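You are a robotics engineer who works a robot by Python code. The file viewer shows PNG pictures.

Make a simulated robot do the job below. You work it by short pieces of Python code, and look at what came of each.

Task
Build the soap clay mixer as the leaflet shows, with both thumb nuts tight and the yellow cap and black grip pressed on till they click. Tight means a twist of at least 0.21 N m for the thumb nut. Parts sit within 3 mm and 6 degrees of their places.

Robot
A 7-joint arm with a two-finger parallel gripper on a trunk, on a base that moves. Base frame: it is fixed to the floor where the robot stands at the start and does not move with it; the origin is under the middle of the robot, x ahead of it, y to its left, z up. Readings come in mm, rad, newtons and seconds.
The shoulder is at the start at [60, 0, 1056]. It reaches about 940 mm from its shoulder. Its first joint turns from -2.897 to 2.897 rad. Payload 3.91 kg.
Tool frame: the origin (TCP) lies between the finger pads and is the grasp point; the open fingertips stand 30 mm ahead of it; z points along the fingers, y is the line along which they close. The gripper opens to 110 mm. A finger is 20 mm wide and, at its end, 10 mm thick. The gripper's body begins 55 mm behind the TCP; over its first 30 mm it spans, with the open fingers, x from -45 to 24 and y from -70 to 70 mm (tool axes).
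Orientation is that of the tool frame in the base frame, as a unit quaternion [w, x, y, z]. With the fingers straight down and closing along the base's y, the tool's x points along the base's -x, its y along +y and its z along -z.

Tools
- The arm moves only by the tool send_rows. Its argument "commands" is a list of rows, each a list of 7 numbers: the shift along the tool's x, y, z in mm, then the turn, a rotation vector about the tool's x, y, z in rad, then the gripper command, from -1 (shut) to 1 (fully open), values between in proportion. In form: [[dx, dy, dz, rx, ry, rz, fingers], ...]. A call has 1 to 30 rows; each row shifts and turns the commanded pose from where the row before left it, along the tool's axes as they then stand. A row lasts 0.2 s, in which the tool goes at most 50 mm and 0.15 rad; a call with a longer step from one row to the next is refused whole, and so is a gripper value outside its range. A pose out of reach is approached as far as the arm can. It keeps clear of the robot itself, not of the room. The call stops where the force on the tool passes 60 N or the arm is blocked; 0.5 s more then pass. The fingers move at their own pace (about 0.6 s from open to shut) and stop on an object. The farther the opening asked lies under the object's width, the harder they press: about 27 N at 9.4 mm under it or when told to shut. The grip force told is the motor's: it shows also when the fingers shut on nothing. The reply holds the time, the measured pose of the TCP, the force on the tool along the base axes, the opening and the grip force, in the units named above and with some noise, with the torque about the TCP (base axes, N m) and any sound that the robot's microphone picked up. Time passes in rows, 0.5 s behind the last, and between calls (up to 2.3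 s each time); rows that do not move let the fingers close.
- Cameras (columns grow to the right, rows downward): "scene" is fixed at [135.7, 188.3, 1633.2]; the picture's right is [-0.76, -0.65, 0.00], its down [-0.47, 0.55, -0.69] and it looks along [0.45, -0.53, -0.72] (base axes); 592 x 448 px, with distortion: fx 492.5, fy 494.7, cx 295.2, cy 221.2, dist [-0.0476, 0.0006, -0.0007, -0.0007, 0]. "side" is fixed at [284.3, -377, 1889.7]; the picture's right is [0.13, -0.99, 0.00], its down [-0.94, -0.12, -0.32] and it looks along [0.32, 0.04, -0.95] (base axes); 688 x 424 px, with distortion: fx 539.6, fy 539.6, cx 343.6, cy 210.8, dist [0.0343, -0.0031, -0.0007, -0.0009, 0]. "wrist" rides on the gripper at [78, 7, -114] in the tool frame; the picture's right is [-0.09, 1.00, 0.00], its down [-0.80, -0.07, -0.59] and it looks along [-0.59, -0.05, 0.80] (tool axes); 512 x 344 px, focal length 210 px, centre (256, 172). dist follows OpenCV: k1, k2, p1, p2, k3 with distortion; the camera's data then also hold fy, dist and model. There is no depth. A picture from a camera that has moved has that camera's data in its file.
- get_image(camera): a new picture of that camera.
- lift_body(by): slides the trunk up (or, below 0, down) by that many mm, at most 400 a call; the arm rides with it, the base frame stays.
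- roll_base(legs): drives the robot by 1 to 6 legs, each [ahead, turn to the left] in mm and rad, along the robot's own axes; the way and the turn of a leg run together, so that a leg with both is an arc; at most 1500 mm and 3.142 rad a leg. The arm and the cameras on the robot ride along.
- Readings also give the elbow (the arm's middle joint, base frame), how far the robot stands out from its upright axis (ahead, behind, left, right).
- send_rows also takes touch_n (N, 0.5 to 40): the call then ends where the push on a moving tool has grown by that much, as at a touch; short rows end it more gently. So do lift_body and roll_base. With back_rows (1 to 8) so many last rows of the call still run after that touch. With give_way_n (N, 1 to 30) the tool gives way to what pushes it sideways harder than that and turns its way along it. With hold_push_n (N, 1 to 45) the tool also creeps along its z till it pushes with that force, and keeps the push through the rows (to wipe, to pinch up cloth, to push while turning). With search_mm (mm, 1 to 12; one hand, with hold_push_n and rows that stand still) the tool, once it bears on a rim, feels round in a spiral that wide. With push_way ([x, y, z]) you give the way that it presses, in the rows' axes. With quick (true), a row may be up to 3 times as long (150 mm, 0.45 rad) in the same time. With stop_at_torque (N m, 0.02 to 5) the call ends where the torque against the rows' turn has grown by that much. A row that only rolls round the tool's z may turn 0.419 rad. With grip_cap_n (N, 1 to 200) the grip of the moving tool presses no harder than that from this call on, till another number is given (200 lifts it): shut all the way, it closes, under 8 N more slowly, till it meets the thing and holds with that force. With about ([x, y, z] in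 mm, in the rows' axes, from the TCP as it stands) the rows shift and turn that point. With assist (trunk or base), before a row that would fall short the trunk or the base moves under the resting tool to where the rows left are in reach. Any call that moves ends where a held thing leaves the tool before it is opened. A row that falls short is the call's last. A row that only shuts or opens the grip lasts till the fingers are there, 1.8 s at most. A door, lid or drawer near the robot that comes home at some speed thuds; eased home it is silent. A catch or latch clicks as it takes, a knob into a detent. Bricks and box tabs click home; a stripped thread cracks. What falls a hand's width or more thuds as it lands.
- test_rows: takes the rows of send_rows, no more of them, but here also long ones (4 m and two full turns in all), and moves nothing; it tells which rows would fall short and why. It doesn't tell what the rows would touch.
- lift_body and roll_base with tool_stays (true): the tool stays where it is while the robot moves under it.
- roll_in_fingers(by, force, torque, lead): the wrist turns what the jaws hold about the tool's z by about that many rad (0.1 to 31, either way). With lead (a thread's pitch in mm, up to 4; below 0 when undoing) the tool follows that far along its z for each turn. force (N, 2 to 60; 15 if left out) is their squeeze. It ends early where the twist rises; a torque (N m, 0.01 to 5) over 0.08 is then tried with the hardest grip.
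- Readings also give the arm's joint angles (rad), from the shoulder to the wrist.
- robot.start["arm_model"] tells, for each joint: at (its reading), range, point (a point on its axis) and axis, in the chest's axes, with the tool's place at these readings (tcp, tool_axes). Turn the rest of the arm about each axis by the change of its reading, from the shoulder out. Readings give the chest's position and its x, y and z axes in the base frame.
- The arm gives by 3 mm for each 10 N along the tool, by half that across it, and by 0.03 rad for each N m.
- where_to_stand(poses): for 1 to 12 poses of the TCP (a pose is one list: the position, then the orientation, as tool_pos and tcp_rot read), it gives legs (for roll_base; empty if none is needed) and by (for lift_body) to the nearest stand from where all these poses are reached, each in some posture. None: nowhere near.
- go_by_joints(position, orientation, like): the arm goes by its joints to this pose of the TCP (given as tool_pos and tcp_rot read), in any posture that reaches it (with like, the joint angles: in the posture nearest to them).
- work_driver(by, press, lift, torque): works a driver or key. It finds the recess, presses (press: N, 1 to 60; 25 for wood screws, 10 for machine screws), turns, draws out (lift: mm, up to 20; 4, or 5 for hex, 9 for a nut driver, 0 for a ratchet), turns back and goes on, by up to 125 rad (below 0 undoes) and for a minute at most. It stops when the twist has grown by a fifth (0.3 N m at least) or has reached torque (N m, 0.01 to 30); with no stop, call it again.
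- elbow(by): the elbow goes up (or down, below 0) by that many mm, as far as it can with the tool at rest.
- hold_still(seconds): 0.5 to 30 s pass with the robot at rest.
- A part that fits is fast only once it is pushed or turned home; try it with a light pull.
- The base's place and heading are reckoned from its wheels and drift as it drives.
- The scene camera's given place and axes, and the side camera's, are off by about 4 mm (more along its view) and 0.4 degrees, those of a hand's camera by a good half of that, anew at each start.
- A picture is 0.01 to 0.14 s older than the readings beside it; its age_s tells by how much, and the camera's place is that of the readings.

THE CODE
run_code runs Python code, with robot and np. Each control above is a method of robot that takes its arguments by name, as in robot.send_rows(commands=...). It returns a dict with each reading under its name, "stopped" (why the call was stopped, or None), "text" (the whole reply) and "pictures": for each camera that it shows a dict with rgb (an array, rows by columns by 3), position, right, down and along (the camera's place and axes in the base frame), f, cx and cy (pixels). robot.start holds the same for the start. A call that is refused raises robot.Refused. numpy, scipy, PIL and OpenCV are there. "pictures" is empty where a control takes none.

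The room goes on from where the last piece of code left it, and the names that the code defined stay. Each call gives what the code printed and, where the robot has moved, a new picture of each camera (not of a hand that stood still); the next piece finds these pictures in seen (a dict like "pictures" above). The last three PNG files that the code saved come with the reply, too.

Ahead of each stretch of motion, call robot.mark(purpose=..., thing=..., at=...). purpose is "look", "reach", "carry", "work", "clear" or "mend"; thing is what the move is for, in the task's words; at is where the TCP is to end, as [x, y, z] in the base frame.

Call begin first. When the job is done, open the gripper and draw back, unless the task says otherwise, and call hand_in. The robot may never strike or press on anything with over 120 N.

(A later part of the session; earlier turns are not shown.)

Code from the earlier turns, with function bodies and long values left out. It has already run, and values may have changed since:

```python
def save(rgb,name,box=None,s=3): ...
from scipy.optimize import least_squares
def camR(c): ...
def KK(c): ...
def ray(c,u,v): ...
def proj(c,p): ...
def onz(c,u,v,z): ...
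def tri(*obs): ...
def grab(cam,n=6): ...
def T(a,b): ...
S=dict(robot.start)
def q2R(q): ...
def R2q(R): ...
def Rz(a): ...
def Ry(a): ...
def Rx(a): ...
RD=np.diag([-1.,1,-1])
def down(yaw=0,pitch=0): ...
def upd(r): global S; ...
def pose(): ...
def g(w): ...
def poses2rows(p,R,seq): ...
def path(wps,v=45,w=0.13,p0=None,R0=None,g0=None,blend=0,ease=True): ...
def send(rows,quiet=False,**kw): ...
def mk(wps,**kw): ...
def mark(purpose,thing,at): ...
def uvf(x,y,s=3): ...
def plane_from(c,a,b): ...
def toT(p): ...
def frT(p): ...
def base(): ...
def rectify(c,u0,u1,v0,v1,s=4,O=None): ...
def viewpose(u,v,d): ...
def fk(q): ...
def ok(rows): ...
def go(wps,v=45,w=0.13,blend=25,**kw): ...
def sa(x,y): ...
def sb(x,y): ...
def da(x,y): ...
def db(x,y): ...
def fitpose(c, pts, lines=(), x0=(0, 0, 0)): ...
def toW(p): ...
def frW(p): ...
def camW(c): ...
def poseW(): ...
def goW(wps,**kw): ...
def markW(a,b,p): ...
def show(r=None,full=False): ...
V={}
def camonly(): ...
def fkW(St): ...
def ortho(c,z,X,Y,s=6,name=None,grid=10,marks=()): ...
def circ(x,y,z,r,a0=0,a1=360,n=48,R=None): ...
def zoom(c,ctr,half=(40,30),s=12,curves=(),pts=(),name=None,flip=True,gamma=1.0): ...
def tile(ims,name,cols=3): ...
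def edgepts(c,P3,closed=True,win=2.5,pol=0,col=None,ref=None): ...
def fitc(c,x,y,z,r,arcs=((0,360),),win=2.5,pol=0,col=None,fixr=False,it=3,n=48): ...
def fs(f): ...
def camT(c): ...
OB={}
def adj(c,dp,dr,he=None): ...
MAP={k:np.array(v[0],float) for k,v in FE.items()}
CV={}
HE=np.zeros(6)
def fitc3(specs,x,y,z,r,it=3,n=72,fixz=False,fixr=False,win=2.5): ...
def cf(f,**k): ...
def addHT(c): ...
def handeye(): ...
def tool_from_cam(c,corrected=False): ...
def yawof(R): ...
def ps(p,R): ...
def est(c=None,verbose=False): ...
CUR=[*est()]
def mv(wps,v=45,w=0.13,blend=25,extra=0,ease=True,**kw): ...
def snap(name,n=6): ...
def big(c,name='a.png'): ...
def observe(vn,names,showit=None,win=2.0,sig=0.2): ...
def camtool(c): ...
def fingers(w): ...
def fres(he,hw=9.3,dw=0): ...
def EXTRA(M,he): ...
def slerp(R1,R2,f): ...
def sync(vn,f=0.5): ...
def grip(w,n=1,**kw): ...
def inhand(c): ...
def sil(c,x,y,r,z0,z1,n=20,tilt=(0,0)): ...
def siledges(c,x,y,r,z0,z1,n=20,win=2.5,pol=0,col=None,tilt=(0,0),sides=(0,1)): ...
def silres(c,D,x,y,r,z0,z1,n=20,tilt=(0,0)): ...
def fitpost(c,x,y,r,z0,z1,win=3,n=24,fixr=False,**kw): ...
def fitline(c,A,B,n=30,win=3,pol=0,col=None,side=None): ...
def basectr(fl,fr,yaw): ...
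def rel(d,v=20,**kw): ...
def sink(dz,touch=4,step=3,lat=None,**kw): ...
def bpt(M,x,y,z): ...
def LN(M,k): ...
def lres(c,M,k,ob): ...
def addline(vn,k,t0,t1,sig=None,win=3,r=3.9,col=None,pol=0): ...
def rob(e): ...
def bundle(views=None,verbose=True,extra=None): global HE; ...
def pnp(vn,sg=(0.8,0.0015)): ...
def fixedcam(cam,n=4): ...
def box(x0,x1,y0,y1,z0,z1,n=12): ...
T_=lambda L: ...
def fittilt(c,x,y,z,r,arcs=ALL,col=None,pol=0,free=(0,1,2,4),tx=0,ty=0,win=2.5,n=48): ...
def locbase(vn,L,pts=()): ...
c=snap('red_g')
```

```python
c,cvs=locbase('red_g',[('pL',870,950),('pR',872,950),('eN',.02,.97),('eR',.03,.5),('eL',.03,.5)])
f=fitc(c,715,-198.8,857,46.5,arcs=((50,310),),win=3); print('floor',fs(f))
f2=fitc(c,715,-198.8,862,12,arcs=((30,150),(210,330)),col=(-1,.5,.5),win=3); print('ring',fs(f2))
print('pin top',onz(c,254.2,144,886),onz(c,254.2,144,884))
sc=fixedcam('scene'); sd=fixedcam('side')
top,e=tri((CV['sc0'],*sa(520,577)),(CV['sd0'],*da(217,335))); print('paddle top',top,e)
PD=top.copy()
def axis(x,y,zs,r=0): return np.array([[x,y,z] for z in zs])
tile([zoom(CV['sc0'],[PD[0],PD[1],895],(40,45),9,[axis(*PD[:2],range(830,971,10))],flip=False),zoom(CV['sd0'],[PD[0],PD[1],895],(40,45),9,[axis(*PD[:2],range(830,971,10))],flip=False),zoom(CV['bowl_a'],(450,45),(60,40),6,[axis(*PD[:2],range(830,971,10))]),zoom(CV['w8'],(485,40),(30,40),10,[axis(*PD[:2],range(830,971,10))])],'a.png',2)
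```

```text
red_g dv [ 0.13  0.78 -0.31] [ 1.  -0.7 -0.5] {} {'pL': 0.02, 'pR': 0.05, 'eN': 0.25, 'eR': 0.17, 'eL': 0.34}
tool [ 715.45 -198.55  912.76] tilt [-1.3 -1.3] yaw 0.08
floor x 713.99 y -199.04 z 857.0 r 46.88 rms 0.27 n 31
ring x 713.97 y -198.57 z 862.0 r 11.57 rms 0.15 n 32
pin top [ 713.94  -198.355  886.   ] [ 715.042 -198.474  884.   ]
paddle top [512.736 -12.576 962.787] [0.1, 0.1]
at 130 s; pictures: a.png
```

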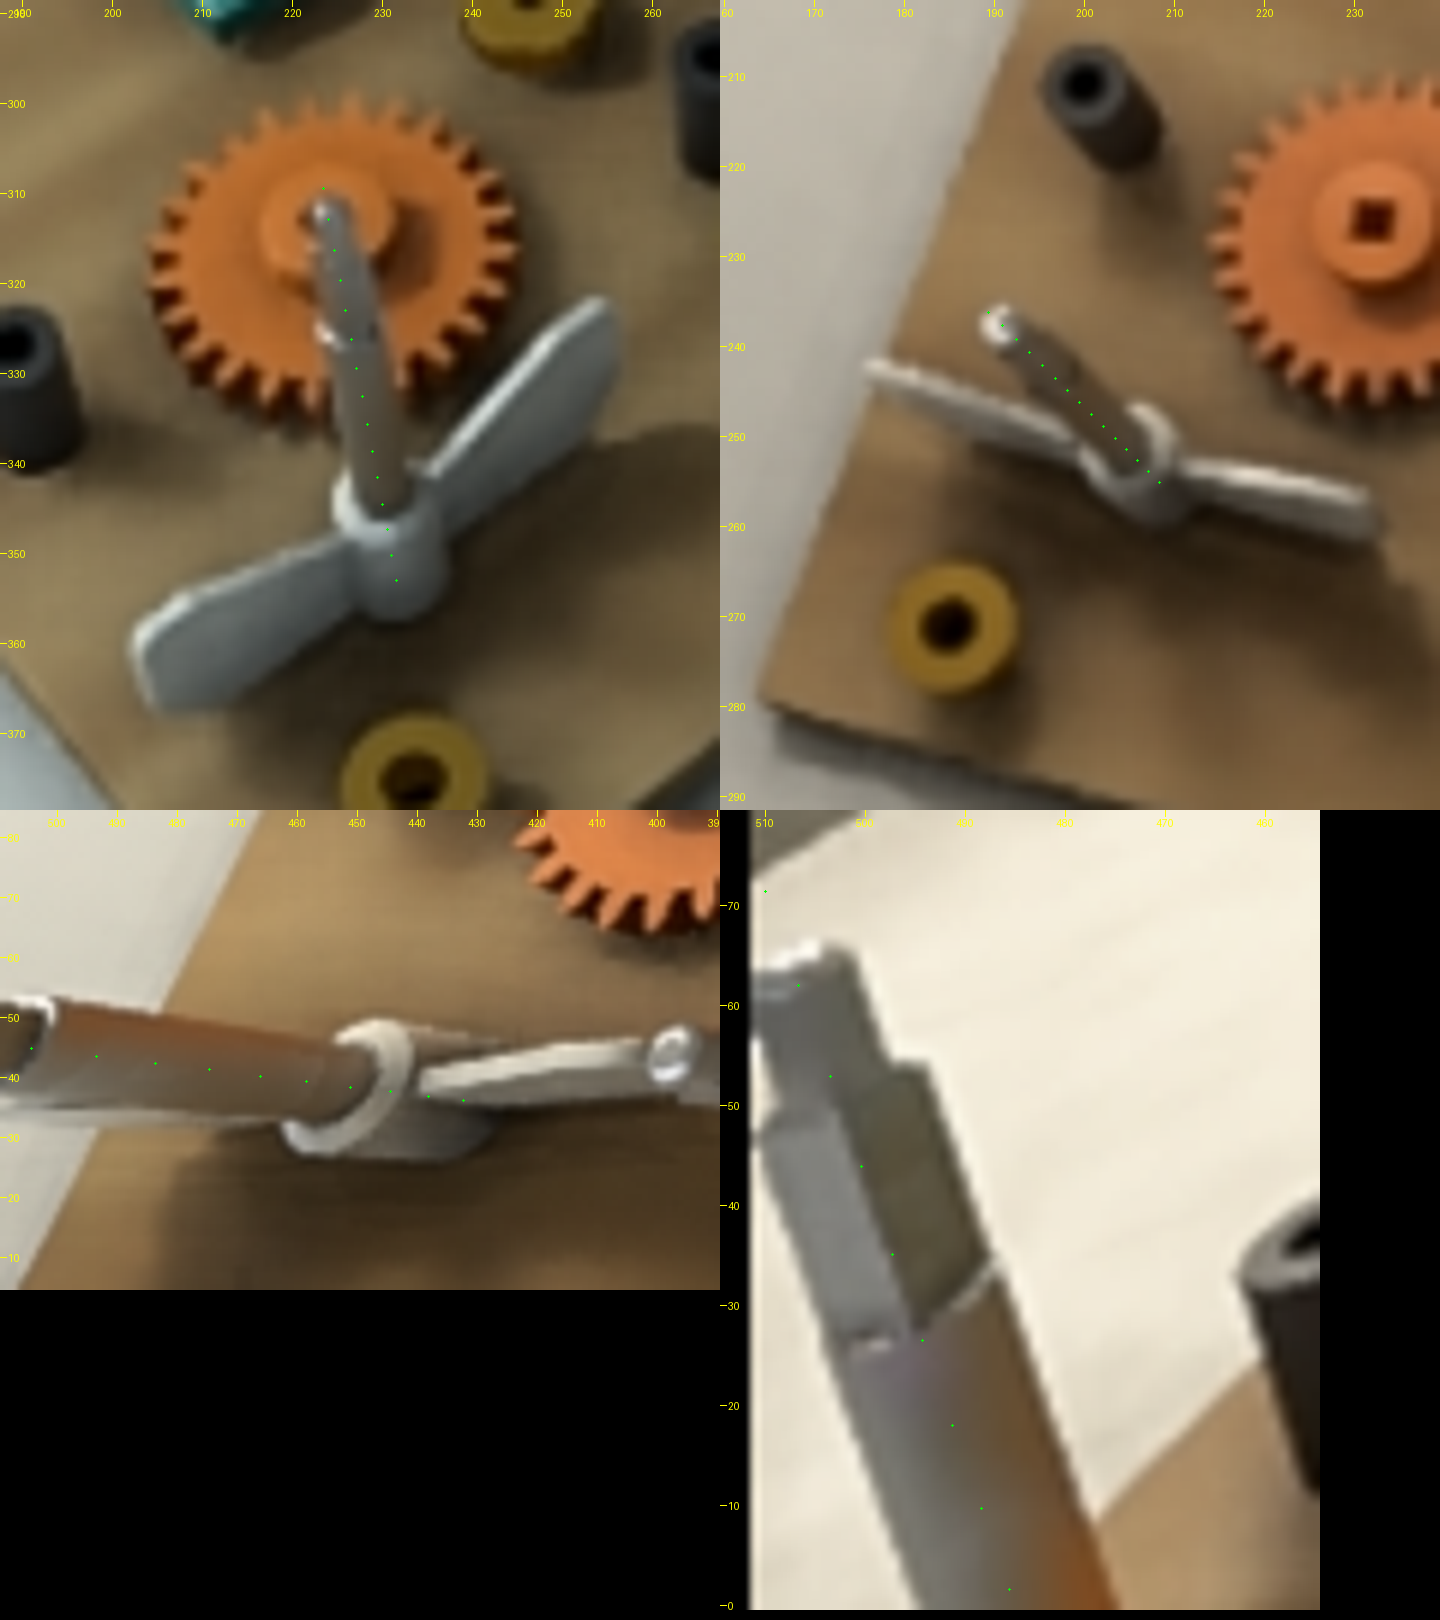

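```python
sync('red_g')
markW('reach','paddle',[512.7,-12.6,958])
mv([([715,-198.6,985],down(0),g(30)),([590,-85,1015],down(-1),g(30)),([512.7,-12.6,1015],down(-1.3),g(30)),([512.7,-12.6,996],down(-1.3),g(30))],v=45,blend=18,extra=1)
c=snap('pad_a'); big(c)
observe('pad_a',['bush','gear','sp_s1','sp_s2','nut1'],'b.png',win=3); pnp('pad_a')
```

```text
sync [ 715.45 -198.55  912.76] tilt [-1.3 -1.3] yaw 0.08
t 132.2 W [511.8, -14.5, 996.3] z [0.004, 0.004] yaw -1.22 F [-0.2, -0.2, 0.1] M [-0.01, -0.01, -0.01] w 30.3 0.0 | stop: None | q [-0.925, 0.148, -0.297, 1.852, 0.049, 1.143, 0.614] elb [234.0, -203.0, 1307.0]
   >> joints allow a turn about the tool's z of: [2.443, -3.665]
   cmd [512.7 -12.6 996. ] tilt [0. 0.] yaw -1.30 | est [511.83 -14.52 996.46] tilt [3.9 3.8] yaw -1.20
none sp_s1
pad_a dv [-0.56  0.26  1.46] [ 0.2 -0.4 -0.5] {'bush': 0.25, 'gear': 0.47, 'sp_s2': 0.18, 'nut1': 0.22} {}
at 132 s; pictures: scene, wrist, side, a.png, b.png
```

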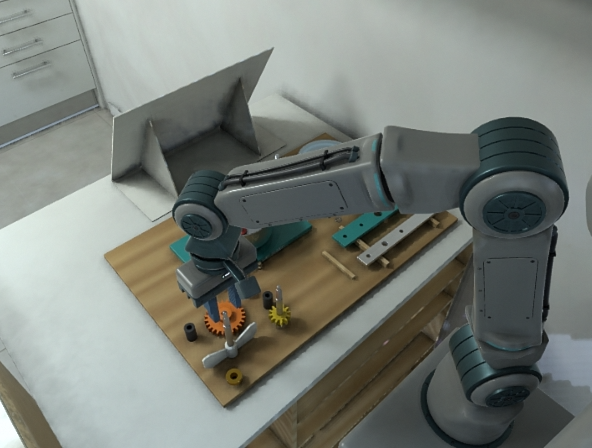

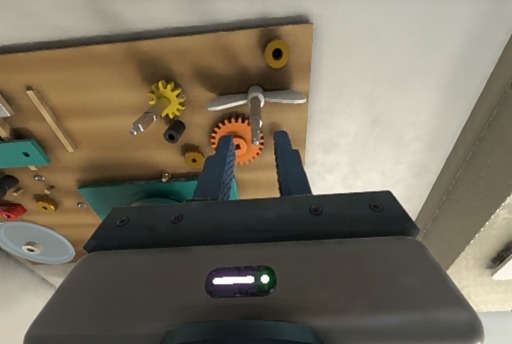

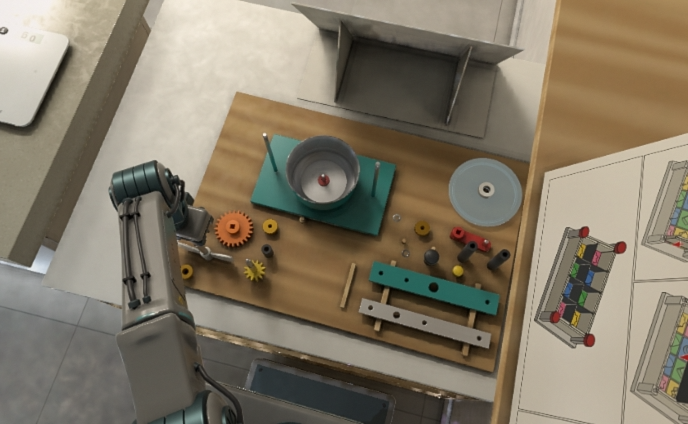

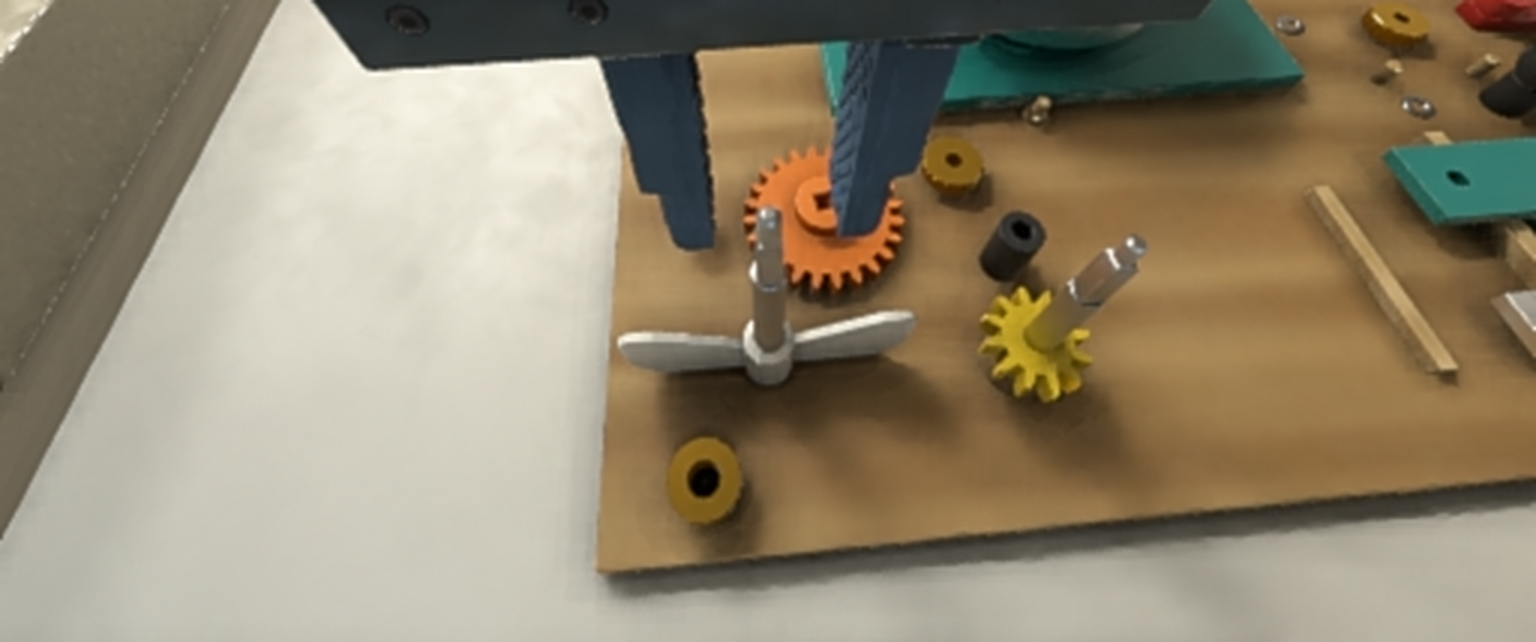

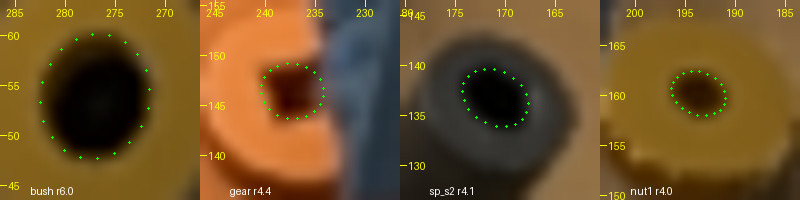

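```python
def fitcyl(specs,x,y,r,zr,tilt=False,win=3,n=16,fixr=False):
    """specs: (cam,z0,z1[,radius]) ; axis passes (x,y) at height zr"""
    P_=np.array([x,y,r,0,0.],float); free=[0,1]+([] if fixr else [2])+([3,4] if tilt else [])
    def ar(p,sp): return (p[0]+p[3]*(sp[1]-zr),p[1]+p[4]*(sp[1]-zr),p[2] if len(sp)<4 else sp[3],sp[1],sp[2],n)
    for k in range(3):
        Ds=[siledges(sp[0],*ar(P_,sp),win=win if k==0 else 1.5,tilt=P_[3:]) for sp in specs]
        def f(q):
            p=P_.copy(); p[free]=q
            return np.concatenate([silres(sp[0],D,*ar(p,sp),tilt=p[3:]) for sp,D in zip(specs,Ds)])
        s=least_squares(f,P_[free],loss='cauchy',f_scale=.25,x_scale=np.array([1,1,1,.01,.01])[free]); P_[free]=s.x
    return P_,float(np.median(np.abs(s.fun))*1.48),[np.concatenate(sil(sp[0],*ar(P_,sp),tilt=P_[3:])[1]) for sp in specs]
OB.pop(('pad_a','gear'),None); observe('pad_a',['tealL','nut2']); addline('pad_a','eN',.03,.45)
bundle(verbose=False); print('HE',HE[:3],HE[3:]*1000,'base',MAP['base'],MAP['basep']); c=CV['pad_a']; print(ps(*tool_from_cam(c,True)))
sp=[(CV['pad_a'],880,920),(CV['bowl_a'],875,920),(CV['w8'],885,920)]
for t in(False,True):
    P_,e,cvs=fitcyl(sp,512.7,-12.6,6,900,tilt=t); print(P_,e)
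top,e=tri((CV['sc0'],*sa(520,577)),(CV['sd0'],*da(217,335)),(c,*uvf(768,213+390))); print('top',top,e)
tile([zoom(c,(256,118),(30,36),11,[cvs[0],axis(*P_[:2],range(830,971,10))]),zoom(c,(150,112),(45,36),11)],'a.png')
```

```text
HE [ 2.201 -1.822 -0.558] [-3.78  -0.943 -3.166] base [ 715.045 -198.746  844.195] [ -1.313 134.56   80.029]
[511.34 -14.1  996.96] tilt [3.9 3.2] yaw -1.19
[512.439 -13.189   5.832   0.      0.   ] 0.29584096737902826
[512.483 -13.225   5.79   -0.018  -0.004] 0.2267129600380574
top [512.77  -12.487 962.79 ] [0.3, 0.1, 0.3]
at 132 s; pictures: a.png
```

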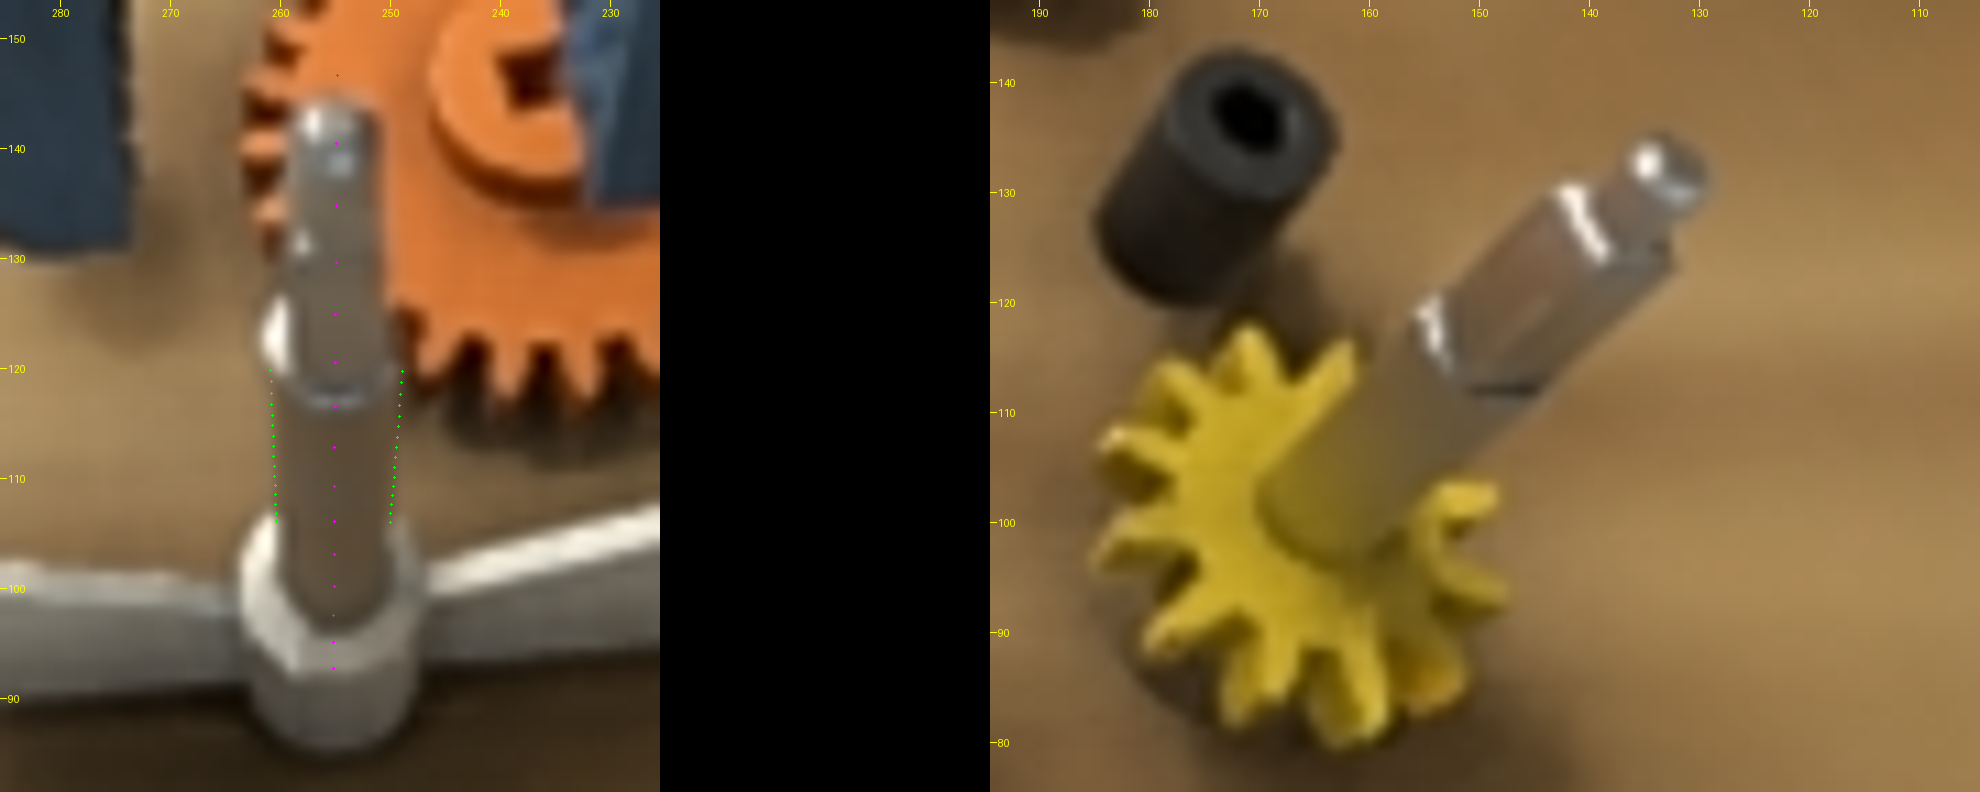

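```python
Rkeep=CUR[1].copy()
sync('pad_a',0.5)
mv([([512.5,-13.1,985],down(-1.3),g(24)),([512.5,-13.1,958.5],down(-1.3),g(18))],v=18,blend=5,extra=1)
c0=snap('pad_b'); 
ch=inhand(V['pad_b']); f=fitpost(ch,0,0,5.85,-80,-42); print('shaft in hand y',fs(f))
if abs(f['y'])<1.5: grip(0)
c=snap('pad_c'); big(c)
```

```text
sync [511.34 -14.1  996.96] tilt [3.9 3.2] yaw -1.19
t 133.9 W [513.3, -12.5, 958.5] z [0.004, 0.004] yaw -1.22 F [-1.0, -0.5, 0.8] M [-0.01, -0.01, 0.01] w 18.3 0.0 | stop: None | q [-0.915, 0.192, -0.288, 1.915, 0.063, 1.038, 0.604] elb [245.0, -191.0, 1306.0]
   >> joints allow a turn about the tool's z of: [3.491, -3.665]
   cmd [512.5 -13.1 958.5] tilt [0. 0.] yaw -1.30 | est [513.15 -12.29 958.29] tilt [4.2 3.2] yaw -1.23
shaft in hand y x -0.10 y -0.84 z -80.0 r 5.66 rms 0.16 n 46
t 134.5 W [512.0, -12.8, 958.8] z [0.004, 0.004] yaw -1.22 F [-0.4, 0.8, -0.7] M [-0.03, -0.04, 0.01] w 7.2 27.2 | stop: None | q [-0.915, 0.188, -0.288, 1.918, 0.063, 1.037, 0.604] elb [244.0, -191.0, 1306.0]
   >> mean force: [0.21, 0.0, 0.12] / joints allow a turn about the tool's z of: [3.491, -3.665]
at 135 s; pictures: scene, wrist, side, a.png
```

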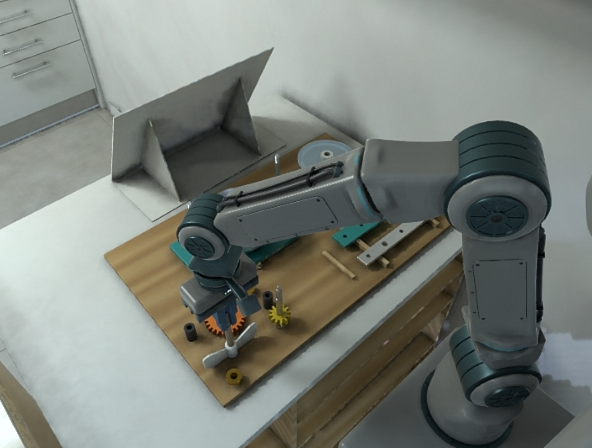

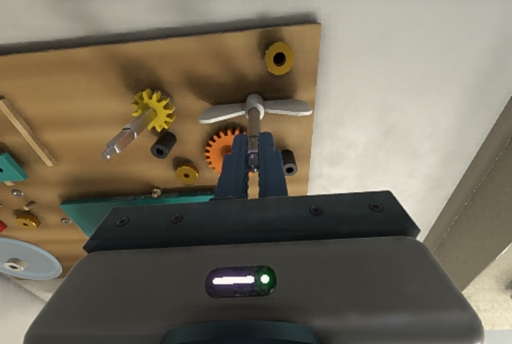

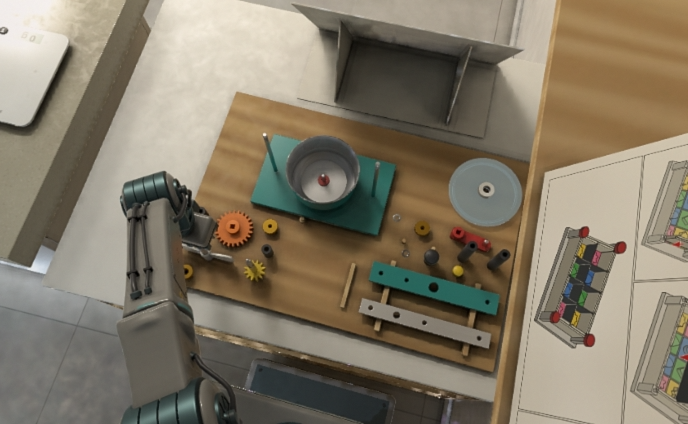

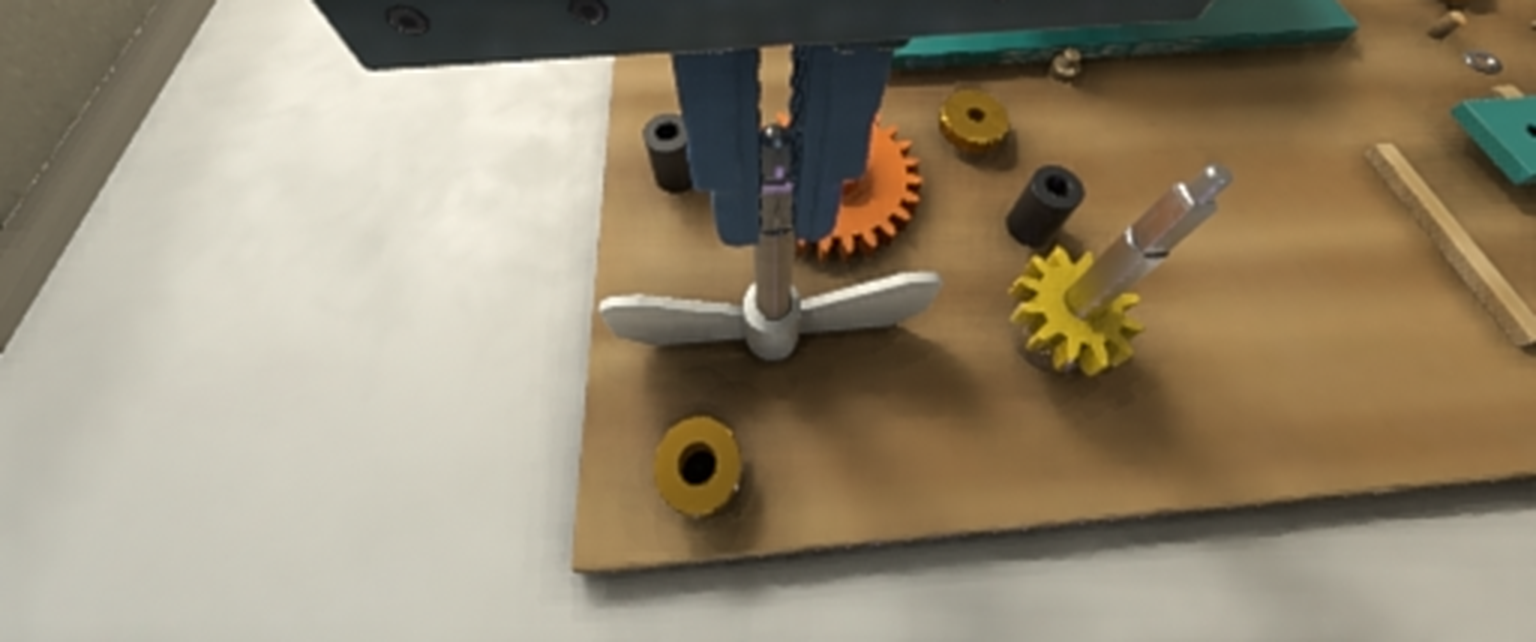

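```python
for vn in('pad_b','pad_c'):
    observe(vn,['bush','sp_s2','nut1']+(['sp_s1'] if vn=='pad_c' else []),win=3); addline(vn,'eN',.03,.45); pnp(vn)
p,R=tool_from_cam(CV['pad_c'],True); print(ps(p,R))
PADH=RD@R.T@(np.array([512.5,-13.1,831])-p); print('hub foot in hand',PADH, 'at grip',RD@R.T@(np.array([512.5,-13.1,940])-p))
markW('carry','paddle',[714,-198.7,990])
mv([(CUR[0]+[0,0,40],None)],v=14,touch_n=12)
if not S['stopped']:
    CUR[1]=Rkeep if False else CUR[1]
    mv([([512.5,-13.1,1072],None),([650,-190,1072],None),([714,-198.7,1072],None),([714,-198.7,1024],None)],v=40,blend=18,extra=1)
c=snap('pad_d'); big(c)
tile([zoom(V[n],(256,125),(40,45),8) for n in('pad_b','pad_c','pad_d')],'b.png')
```

```text
pad_b dv [-0.07 -0.86  0.47] [-0.3  0.2  0.1] {'bush': 0.08, 'sp_s2': 0.25, 'nut1': 0.22} {'eN': 0.38}
pad_c dv [-0.82 -1.06 -0.45] [-0.2  1.1 -0.9] {'bush': 0.09, 'sp_s2': 0.15, 'nut1': 0.09, 'sp_s1': 0.1} {'eN': 0.55}
[512.16 -13.11 958.79] tilt [3.4 3.5] yaw -1.25
hub foot in hand [  -0.088   -0.442 -127.791] at grip [  0.273  -0.048 -18.792]
t 136.5 W [510.3, -12.6, 997.1] z [0.004, 0.004] yaw -1.22 F [-0.5, 0.3, 0.0] M [0.0, 0.01, 0.0] w 7.2 26.7 | stop: None | q [-0.916, 0.148, -0.283, 1.847, 0.045, 1.148, 0.621] elb [236.0, -203.0, 1311.0]
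   >> joints allow a turn about the tool's z of: [2.443, -3.665]
   cmd [512.5 -13.1 998.5] tilt [0. 0.] yaw -1.30 | est [511.57 -12.76 998.47] tilt [3.9 2.8] yaw -1.21
t 139.2 W [715.9, -199.8, 1022.9] z [-0.002, 0.002] yaw -1.10 F [0.8, 0.3, -0.4] M [-0.01, 0.0, -0.01] w 7.2 26.8 | stop: None | q [-0.464, 0.489, -0.487, 1.333, 0.23, 1.374, -0.017] elb [364.0, -196.0, 1259.0]
   >> joints allow a turn about the tool's z of: [3.491, -3.316]
   cmd [ 714.  -198.7 1024. ] tilt [0. 0.] yaw -1.30 | est [ 715.38 -199.63 1022.88] tilt [-0.6  3.4] yaw -1.16
at 139 s; pictures: scene, wrist, side, a.png, b.png
```

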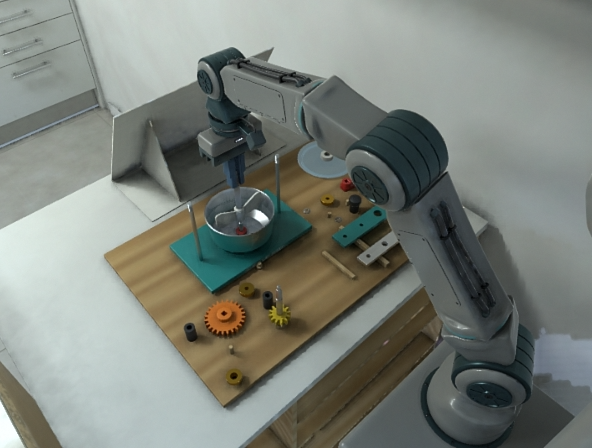

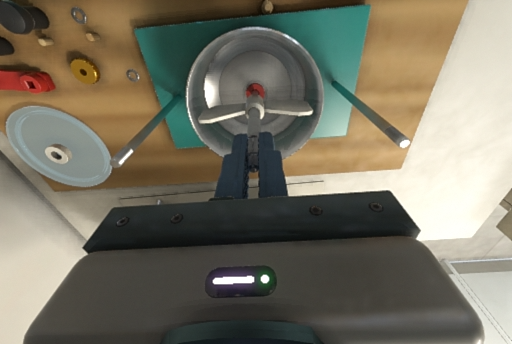

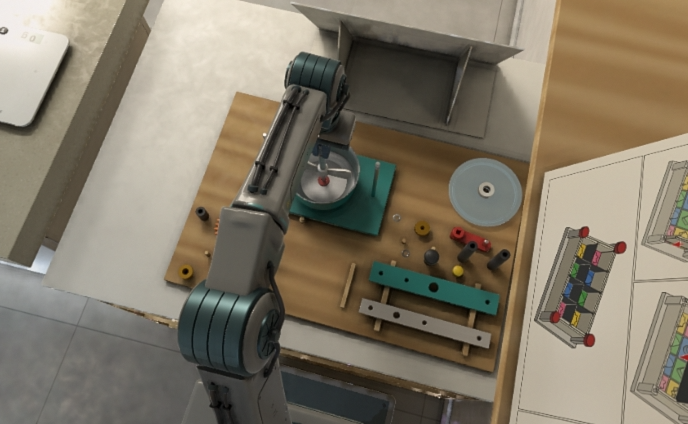

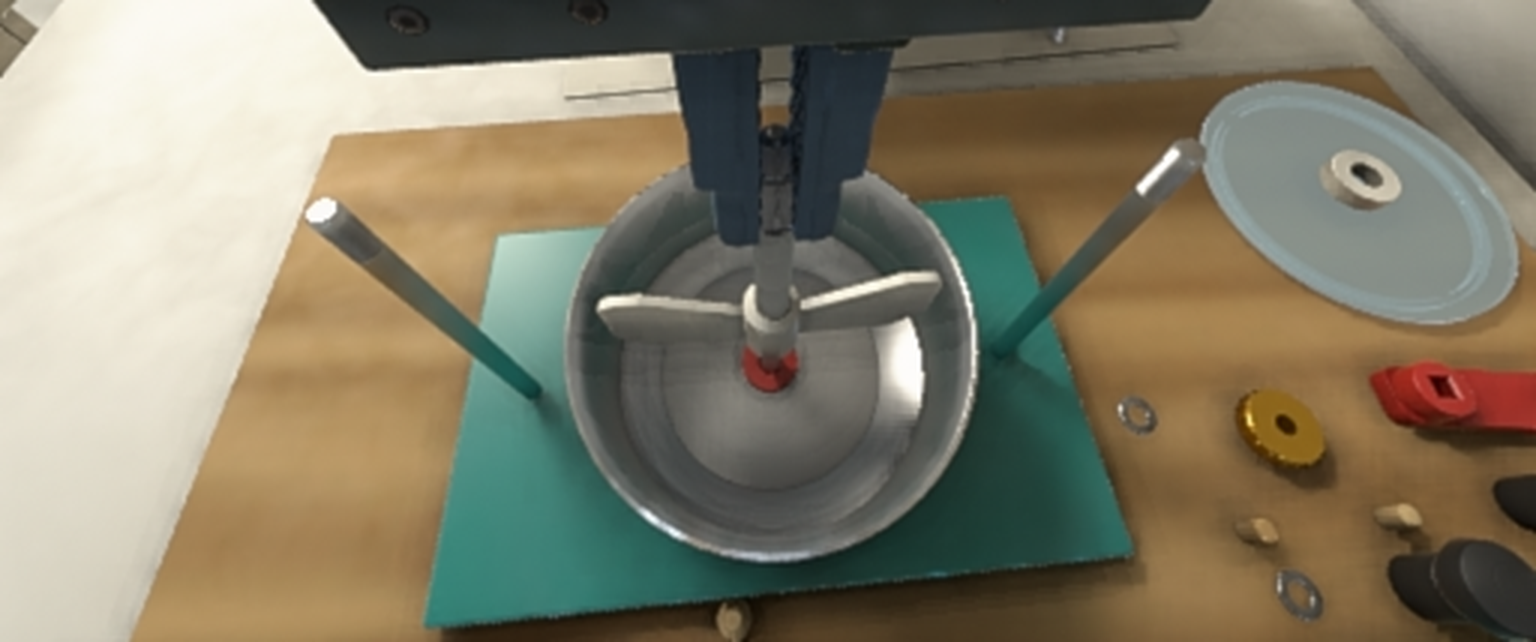

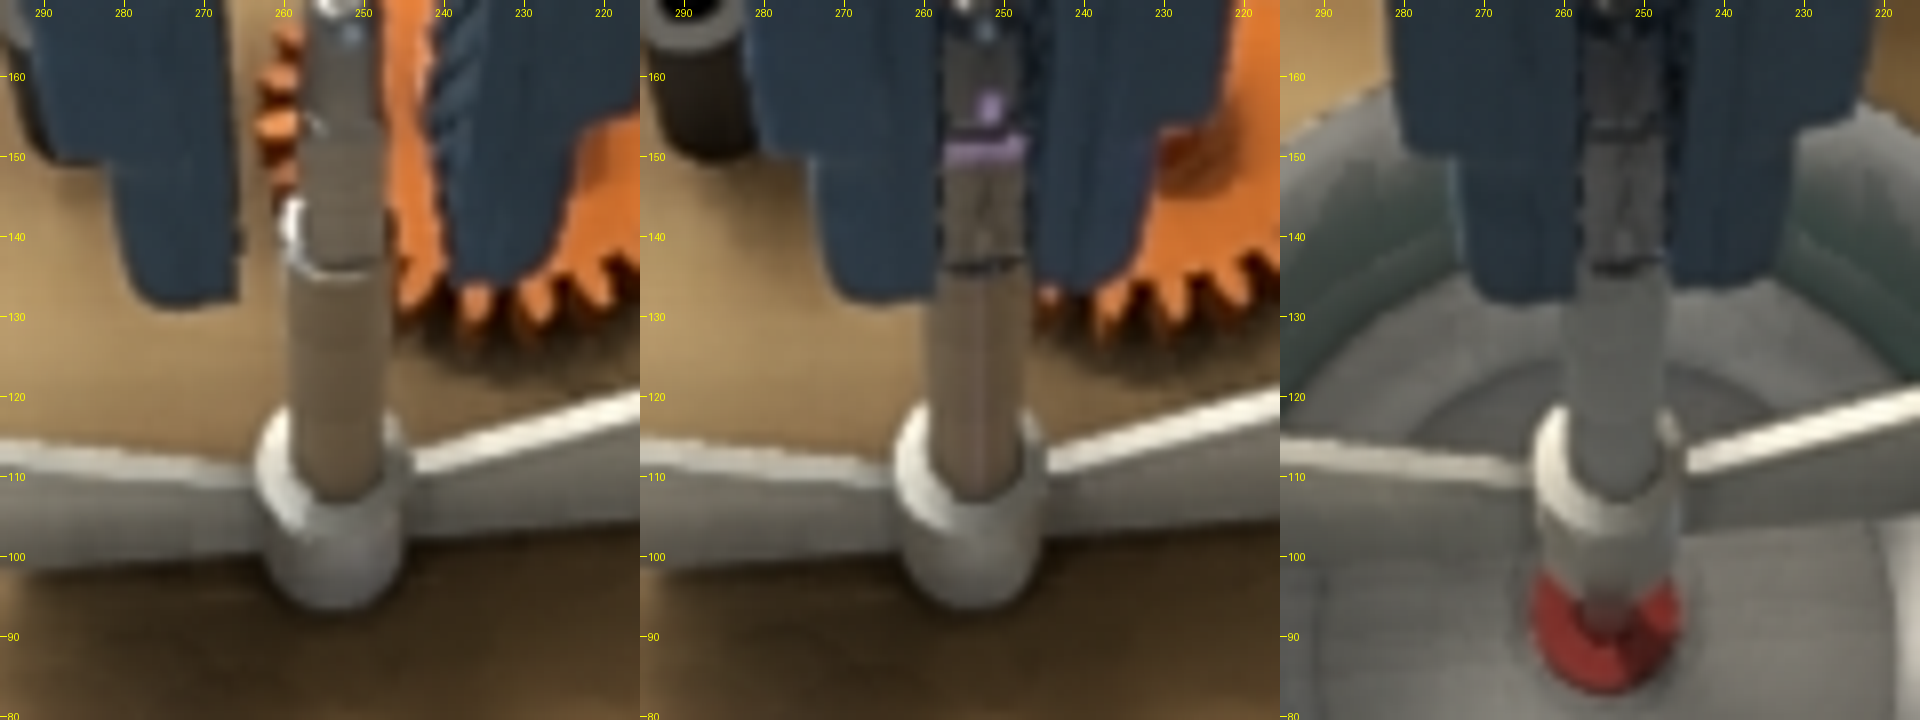

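```python
c,cvs=locbase('pad_d',[('pL',860,985),('pR',860,985),('eN',.02,.97),('eR',.03,.55),('eL',.03,.55)],['nut2','wash1'])
observe('pad_d',['lid'],sig=.4)
p,R=tool_from_cam(c,True)
f=fitc(c,714,-198.8,857,46.6,arcs=((80,280),),win=3); print('floor',fs(f))
f2=fitc(c,714,-198.8,862,11.8,arcs=((100,260),),col=(-1,.5,.5),fixr=True); print('ring',fs(f2))
ch=inhand(V['pad_d']); chc=inhand(V['pad_c'])
for cc in(chc,ch):
    print('hub top',fs(fitc(cc,0,0,-97,10,arcs=((40,150),),pol=-1,fixr=True)),'| hub side',fs(fitpost(cc,0,0,10,-125,-100,win=2)),'| shaft',fs(fitpost(cc,0,0,5.85,-90,-50,win=2)))
print('foot',p+R@RD@PADH)
```

```text
pad_d dv [0.59 0.39 0.28] [-0.9  0.3  0.8] {'nut2': 0.17, 'wash1': 0.52} {'pL': 0.07, 'pR': 0.08, 'eN': 0.09, 'eR': 0.1, 'eL': 0.29}
tool [ 715.29 -199.25 1023.07] tilt [-0.1  3.4] yaw -1.20
floor x 713.32 y -199.64 z 857.0 r 46.50 rms 0.28 n 24
ring x 714.56 y -198.43 z 862.0 r 11.80 rms 0.13 n 21
hub top x -0.36 y -0.18 z -97.0 r 10.00 rms 0.15 n 14 | hub side x -0.06 y -0.48 z -125.0 r 9.87 rms 0.42 n 39 | shaft x -0.06 y -0.50 z -90.0 r 5.82 rms 0.30 n 47
hub top x -0.02 y -0.10 z -97.0 r 10.00 rms 0.15 n 14 | hub side x -0.02 y -0.17 z -125.0 r 9.97 rms 0.15 n 47 | shaft x -0.02 y -0.22 z -90.0 r 5.90 rms 0.28 n 43
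foot [ 715.185 -199.256  895.282]
at 139 s; pictures: none, as the robot has not moved
```

```python
CUR[0]=p.copy()
sink(34.5,touch=4,step=3.5,lat=(-1.3,0.3))
c=snap('pad_e'); big(c)
```

```text
t 141.9 W [712.0, -198.2, 987.1] z [0.006, 0.002] yaw -1.22 F [1.5, -1.5, -1.2] M [-0.05, -0.16, 0.03] w 7.2 26.8 | stop: None | q [-0.471, 0.496, -0.476, 1.424, 0.232, 1.272, -0.021] elb [368.0, -191.0, 1259.0]
   >> joints allow a turn about the tool's z of: [3.491, -3.316]
   cmd [ 713.99 -198.95  988.57] tilt [0. 0.] yaw -1.30 | est [ 712.52 -198.11  987.26] tilt [5.  1.6] yaw -1.17
at 142 s; pictures: scene, wrist, side, a.png
```

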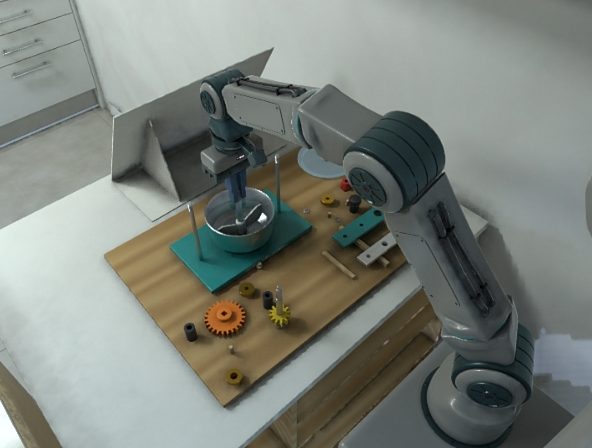

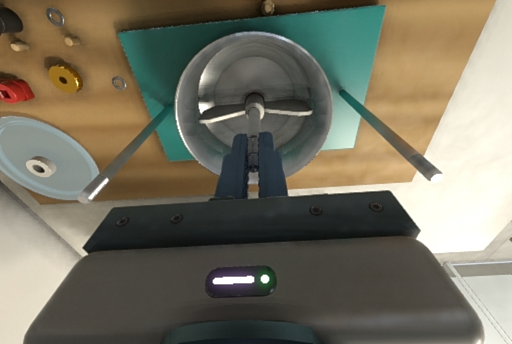

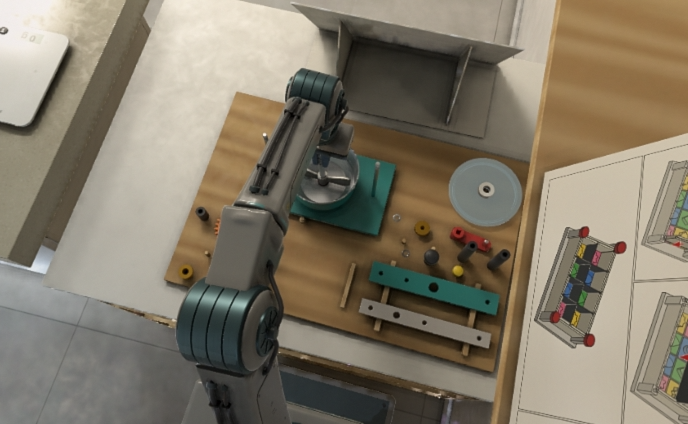

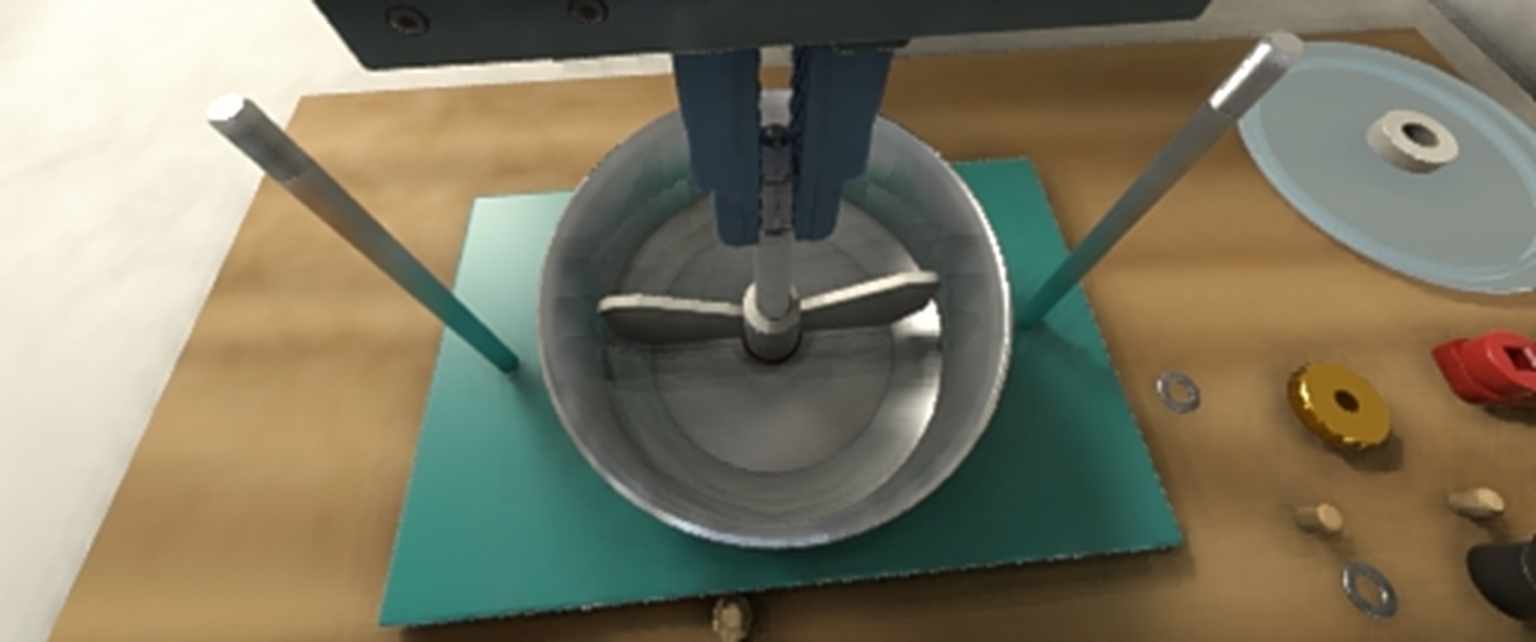

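```python
sink(9,touch=4,step=1.5,lat=(0.8,-0.5))
c=snap('pad_f'); zoom(c,(256,110),(40,40),10,name='a.png',gamma=.7)
```

```text
t 143.2 W [714.2, -198.2, 987.1] z [0.0, 0.002] yaw -1.22 F [1.2, -0.5, 1.7] M [-0.0, -0.02, 0.0] w 7.2 26.7 | stop: stopped in row 4: the force on the tool changed by as much as was asked; the commanded pose now lies on the row's line, as far along as the tool got | q [-0.466, 0.501, -0.475, 1.415, 0.234, 1.279, -0.023] elb [370.0, -192.0, 1258.0]
   >> joints allow a turn about the tool's z of: [3.491, -3.316] / stopped in row 4: the force on the tool changed by as much as was asked; the commanded pose now lies on the row's line, as far along as the tool got
   cmd [ 714.79 -199.45  979.57] tilt [0. 0.] yaw -1.30 | est [ 714.24 -198.82  987.42] tilt [0.5 2.3] yaw -1.19
at 143 s; pictures: scene, wrist, side, a.png
```

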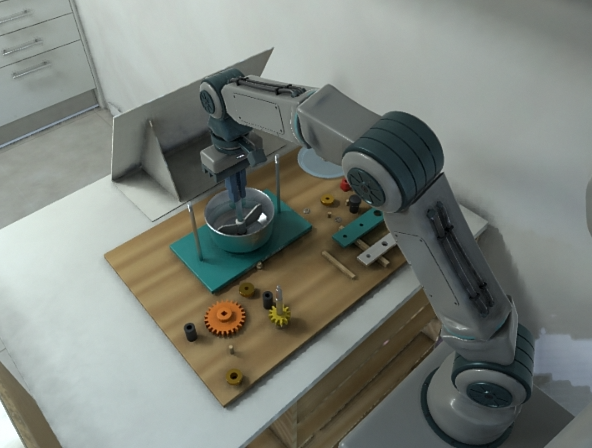

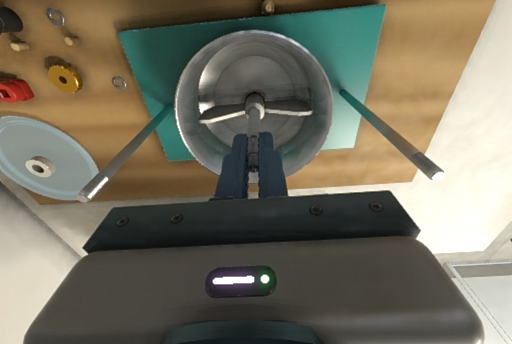

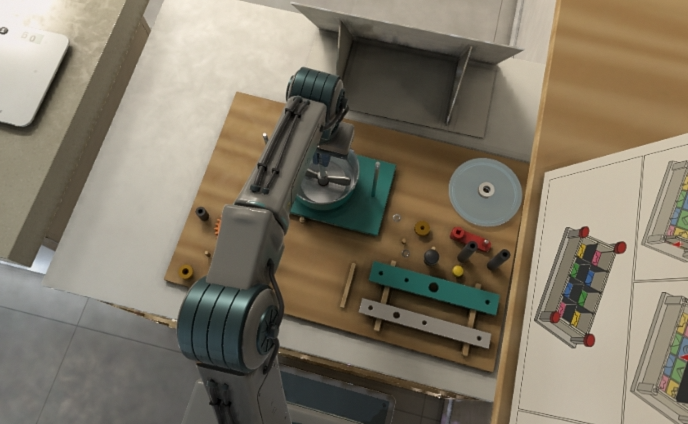

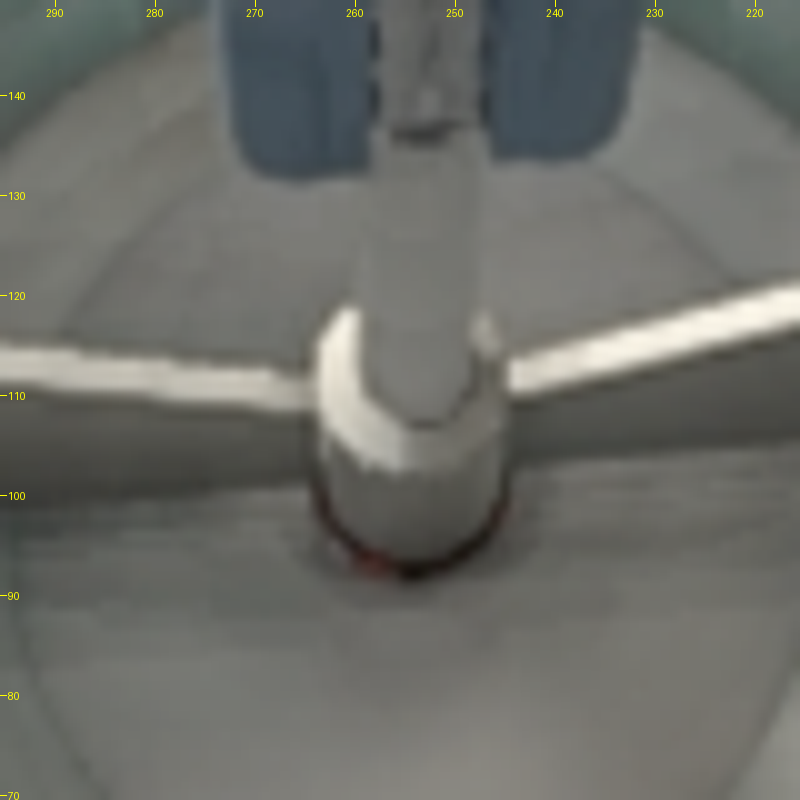

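```python
markW('clear','paddle',[714,-199,1040])
grip(26,2)
mv([([714.2,-198.8,1030],down(-1.3),g(30))],v=35)
c=snap('pad_g',4)
markW('reach','long spacer',[631.8,-506.3,942])
mv([([690,-235,1050],down(-1),g(32)),([640,-440,1030],down(0),g(32)),([631.8,-506.3,995],down(0),g(32)),([631.8,-506.3,968],down(0),g(32))],v=45,blend=20,extra=1)
c=snap('sl_a'); big(c); big(CV['pad_g'],'c.png')
observe('sl_a',['tealP','tealC','tealR','sp_l1','sp_l2','nut2'],'b.png',win=3); pnp('sl_a')
```

```text
t 144.0 W [714.3, -198.1, 987.0] z [0.0, 0.004] yaw -1.22 F [0.1, 0.8, -0.2] M [0.0, 0.0, 0.03] w 26.2 0.0 | stop: None | q [-0.466, 0.503, -0.475, 1.415, 0.234, 1.279, -0.023] elb [370.0, -192.0, 1258.0]
   >> mean force: [-0.04, -0.18, 0.41] / joints allow a turn about the tool's z of: [3.491, -3.316]
t 145.0 W [713.9, -197.7, 1030.4] z [0.0, 0.002] yaw -1.22 F [-0.0, -0.3, -0.7] M [-0.01, 0.03, 0.01] w 30.5 0.1 | stop: None | q [-0.459, 0.482, -0.475, 1.321, 0.22, 1.389, -0.007] elb [360.0, -197.0, 1264.0]
   >> joints allow a turn about the tool's z of: [3.491, -3.316]
   cmd [ 714.2 -198.8 1030. ] tilt [ 0. -0.] yaw -1.30 | est [ 713.92 -198.16 1030.63] tilt [0.  2.1] yaw -1.16
t 147.3 W [632.4, -503.8, 968.8] z [-0.004, 0.0] yaw -0.19 F [0.7, 0.3, -0.4] M [-0.02, 0.01, 0.01] w 32.2 0.0 | stop: None | q [0.026, 0.45, -0.585, 1.578, 0.258, 1.196, -0.677] elb [361.0, -301.0, 1267.0]
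   >> joints allow a turn about the tool's z of: [4.363, -2.618]
   cmd [ 631.8 -506.3  968. ] tilt [0. 0.] yaw -0.00 | est [ 631.5  -504.42  969.04] tilt [-3.7 -0.1] yaw -0.14
sl_a dv [ 0.35 -0.37  0.18] [-0.1  0.  -0.1] {'tealP': 0.1, 'tealC': 0.06, 'tealR': 0.39, 'sp_l1': 0.03, 'sp_l2': 0.43, 'nut2': 0.33} {}
at 147 s; pictures: scene, wrist, side, a.png, c.png, b.png
```

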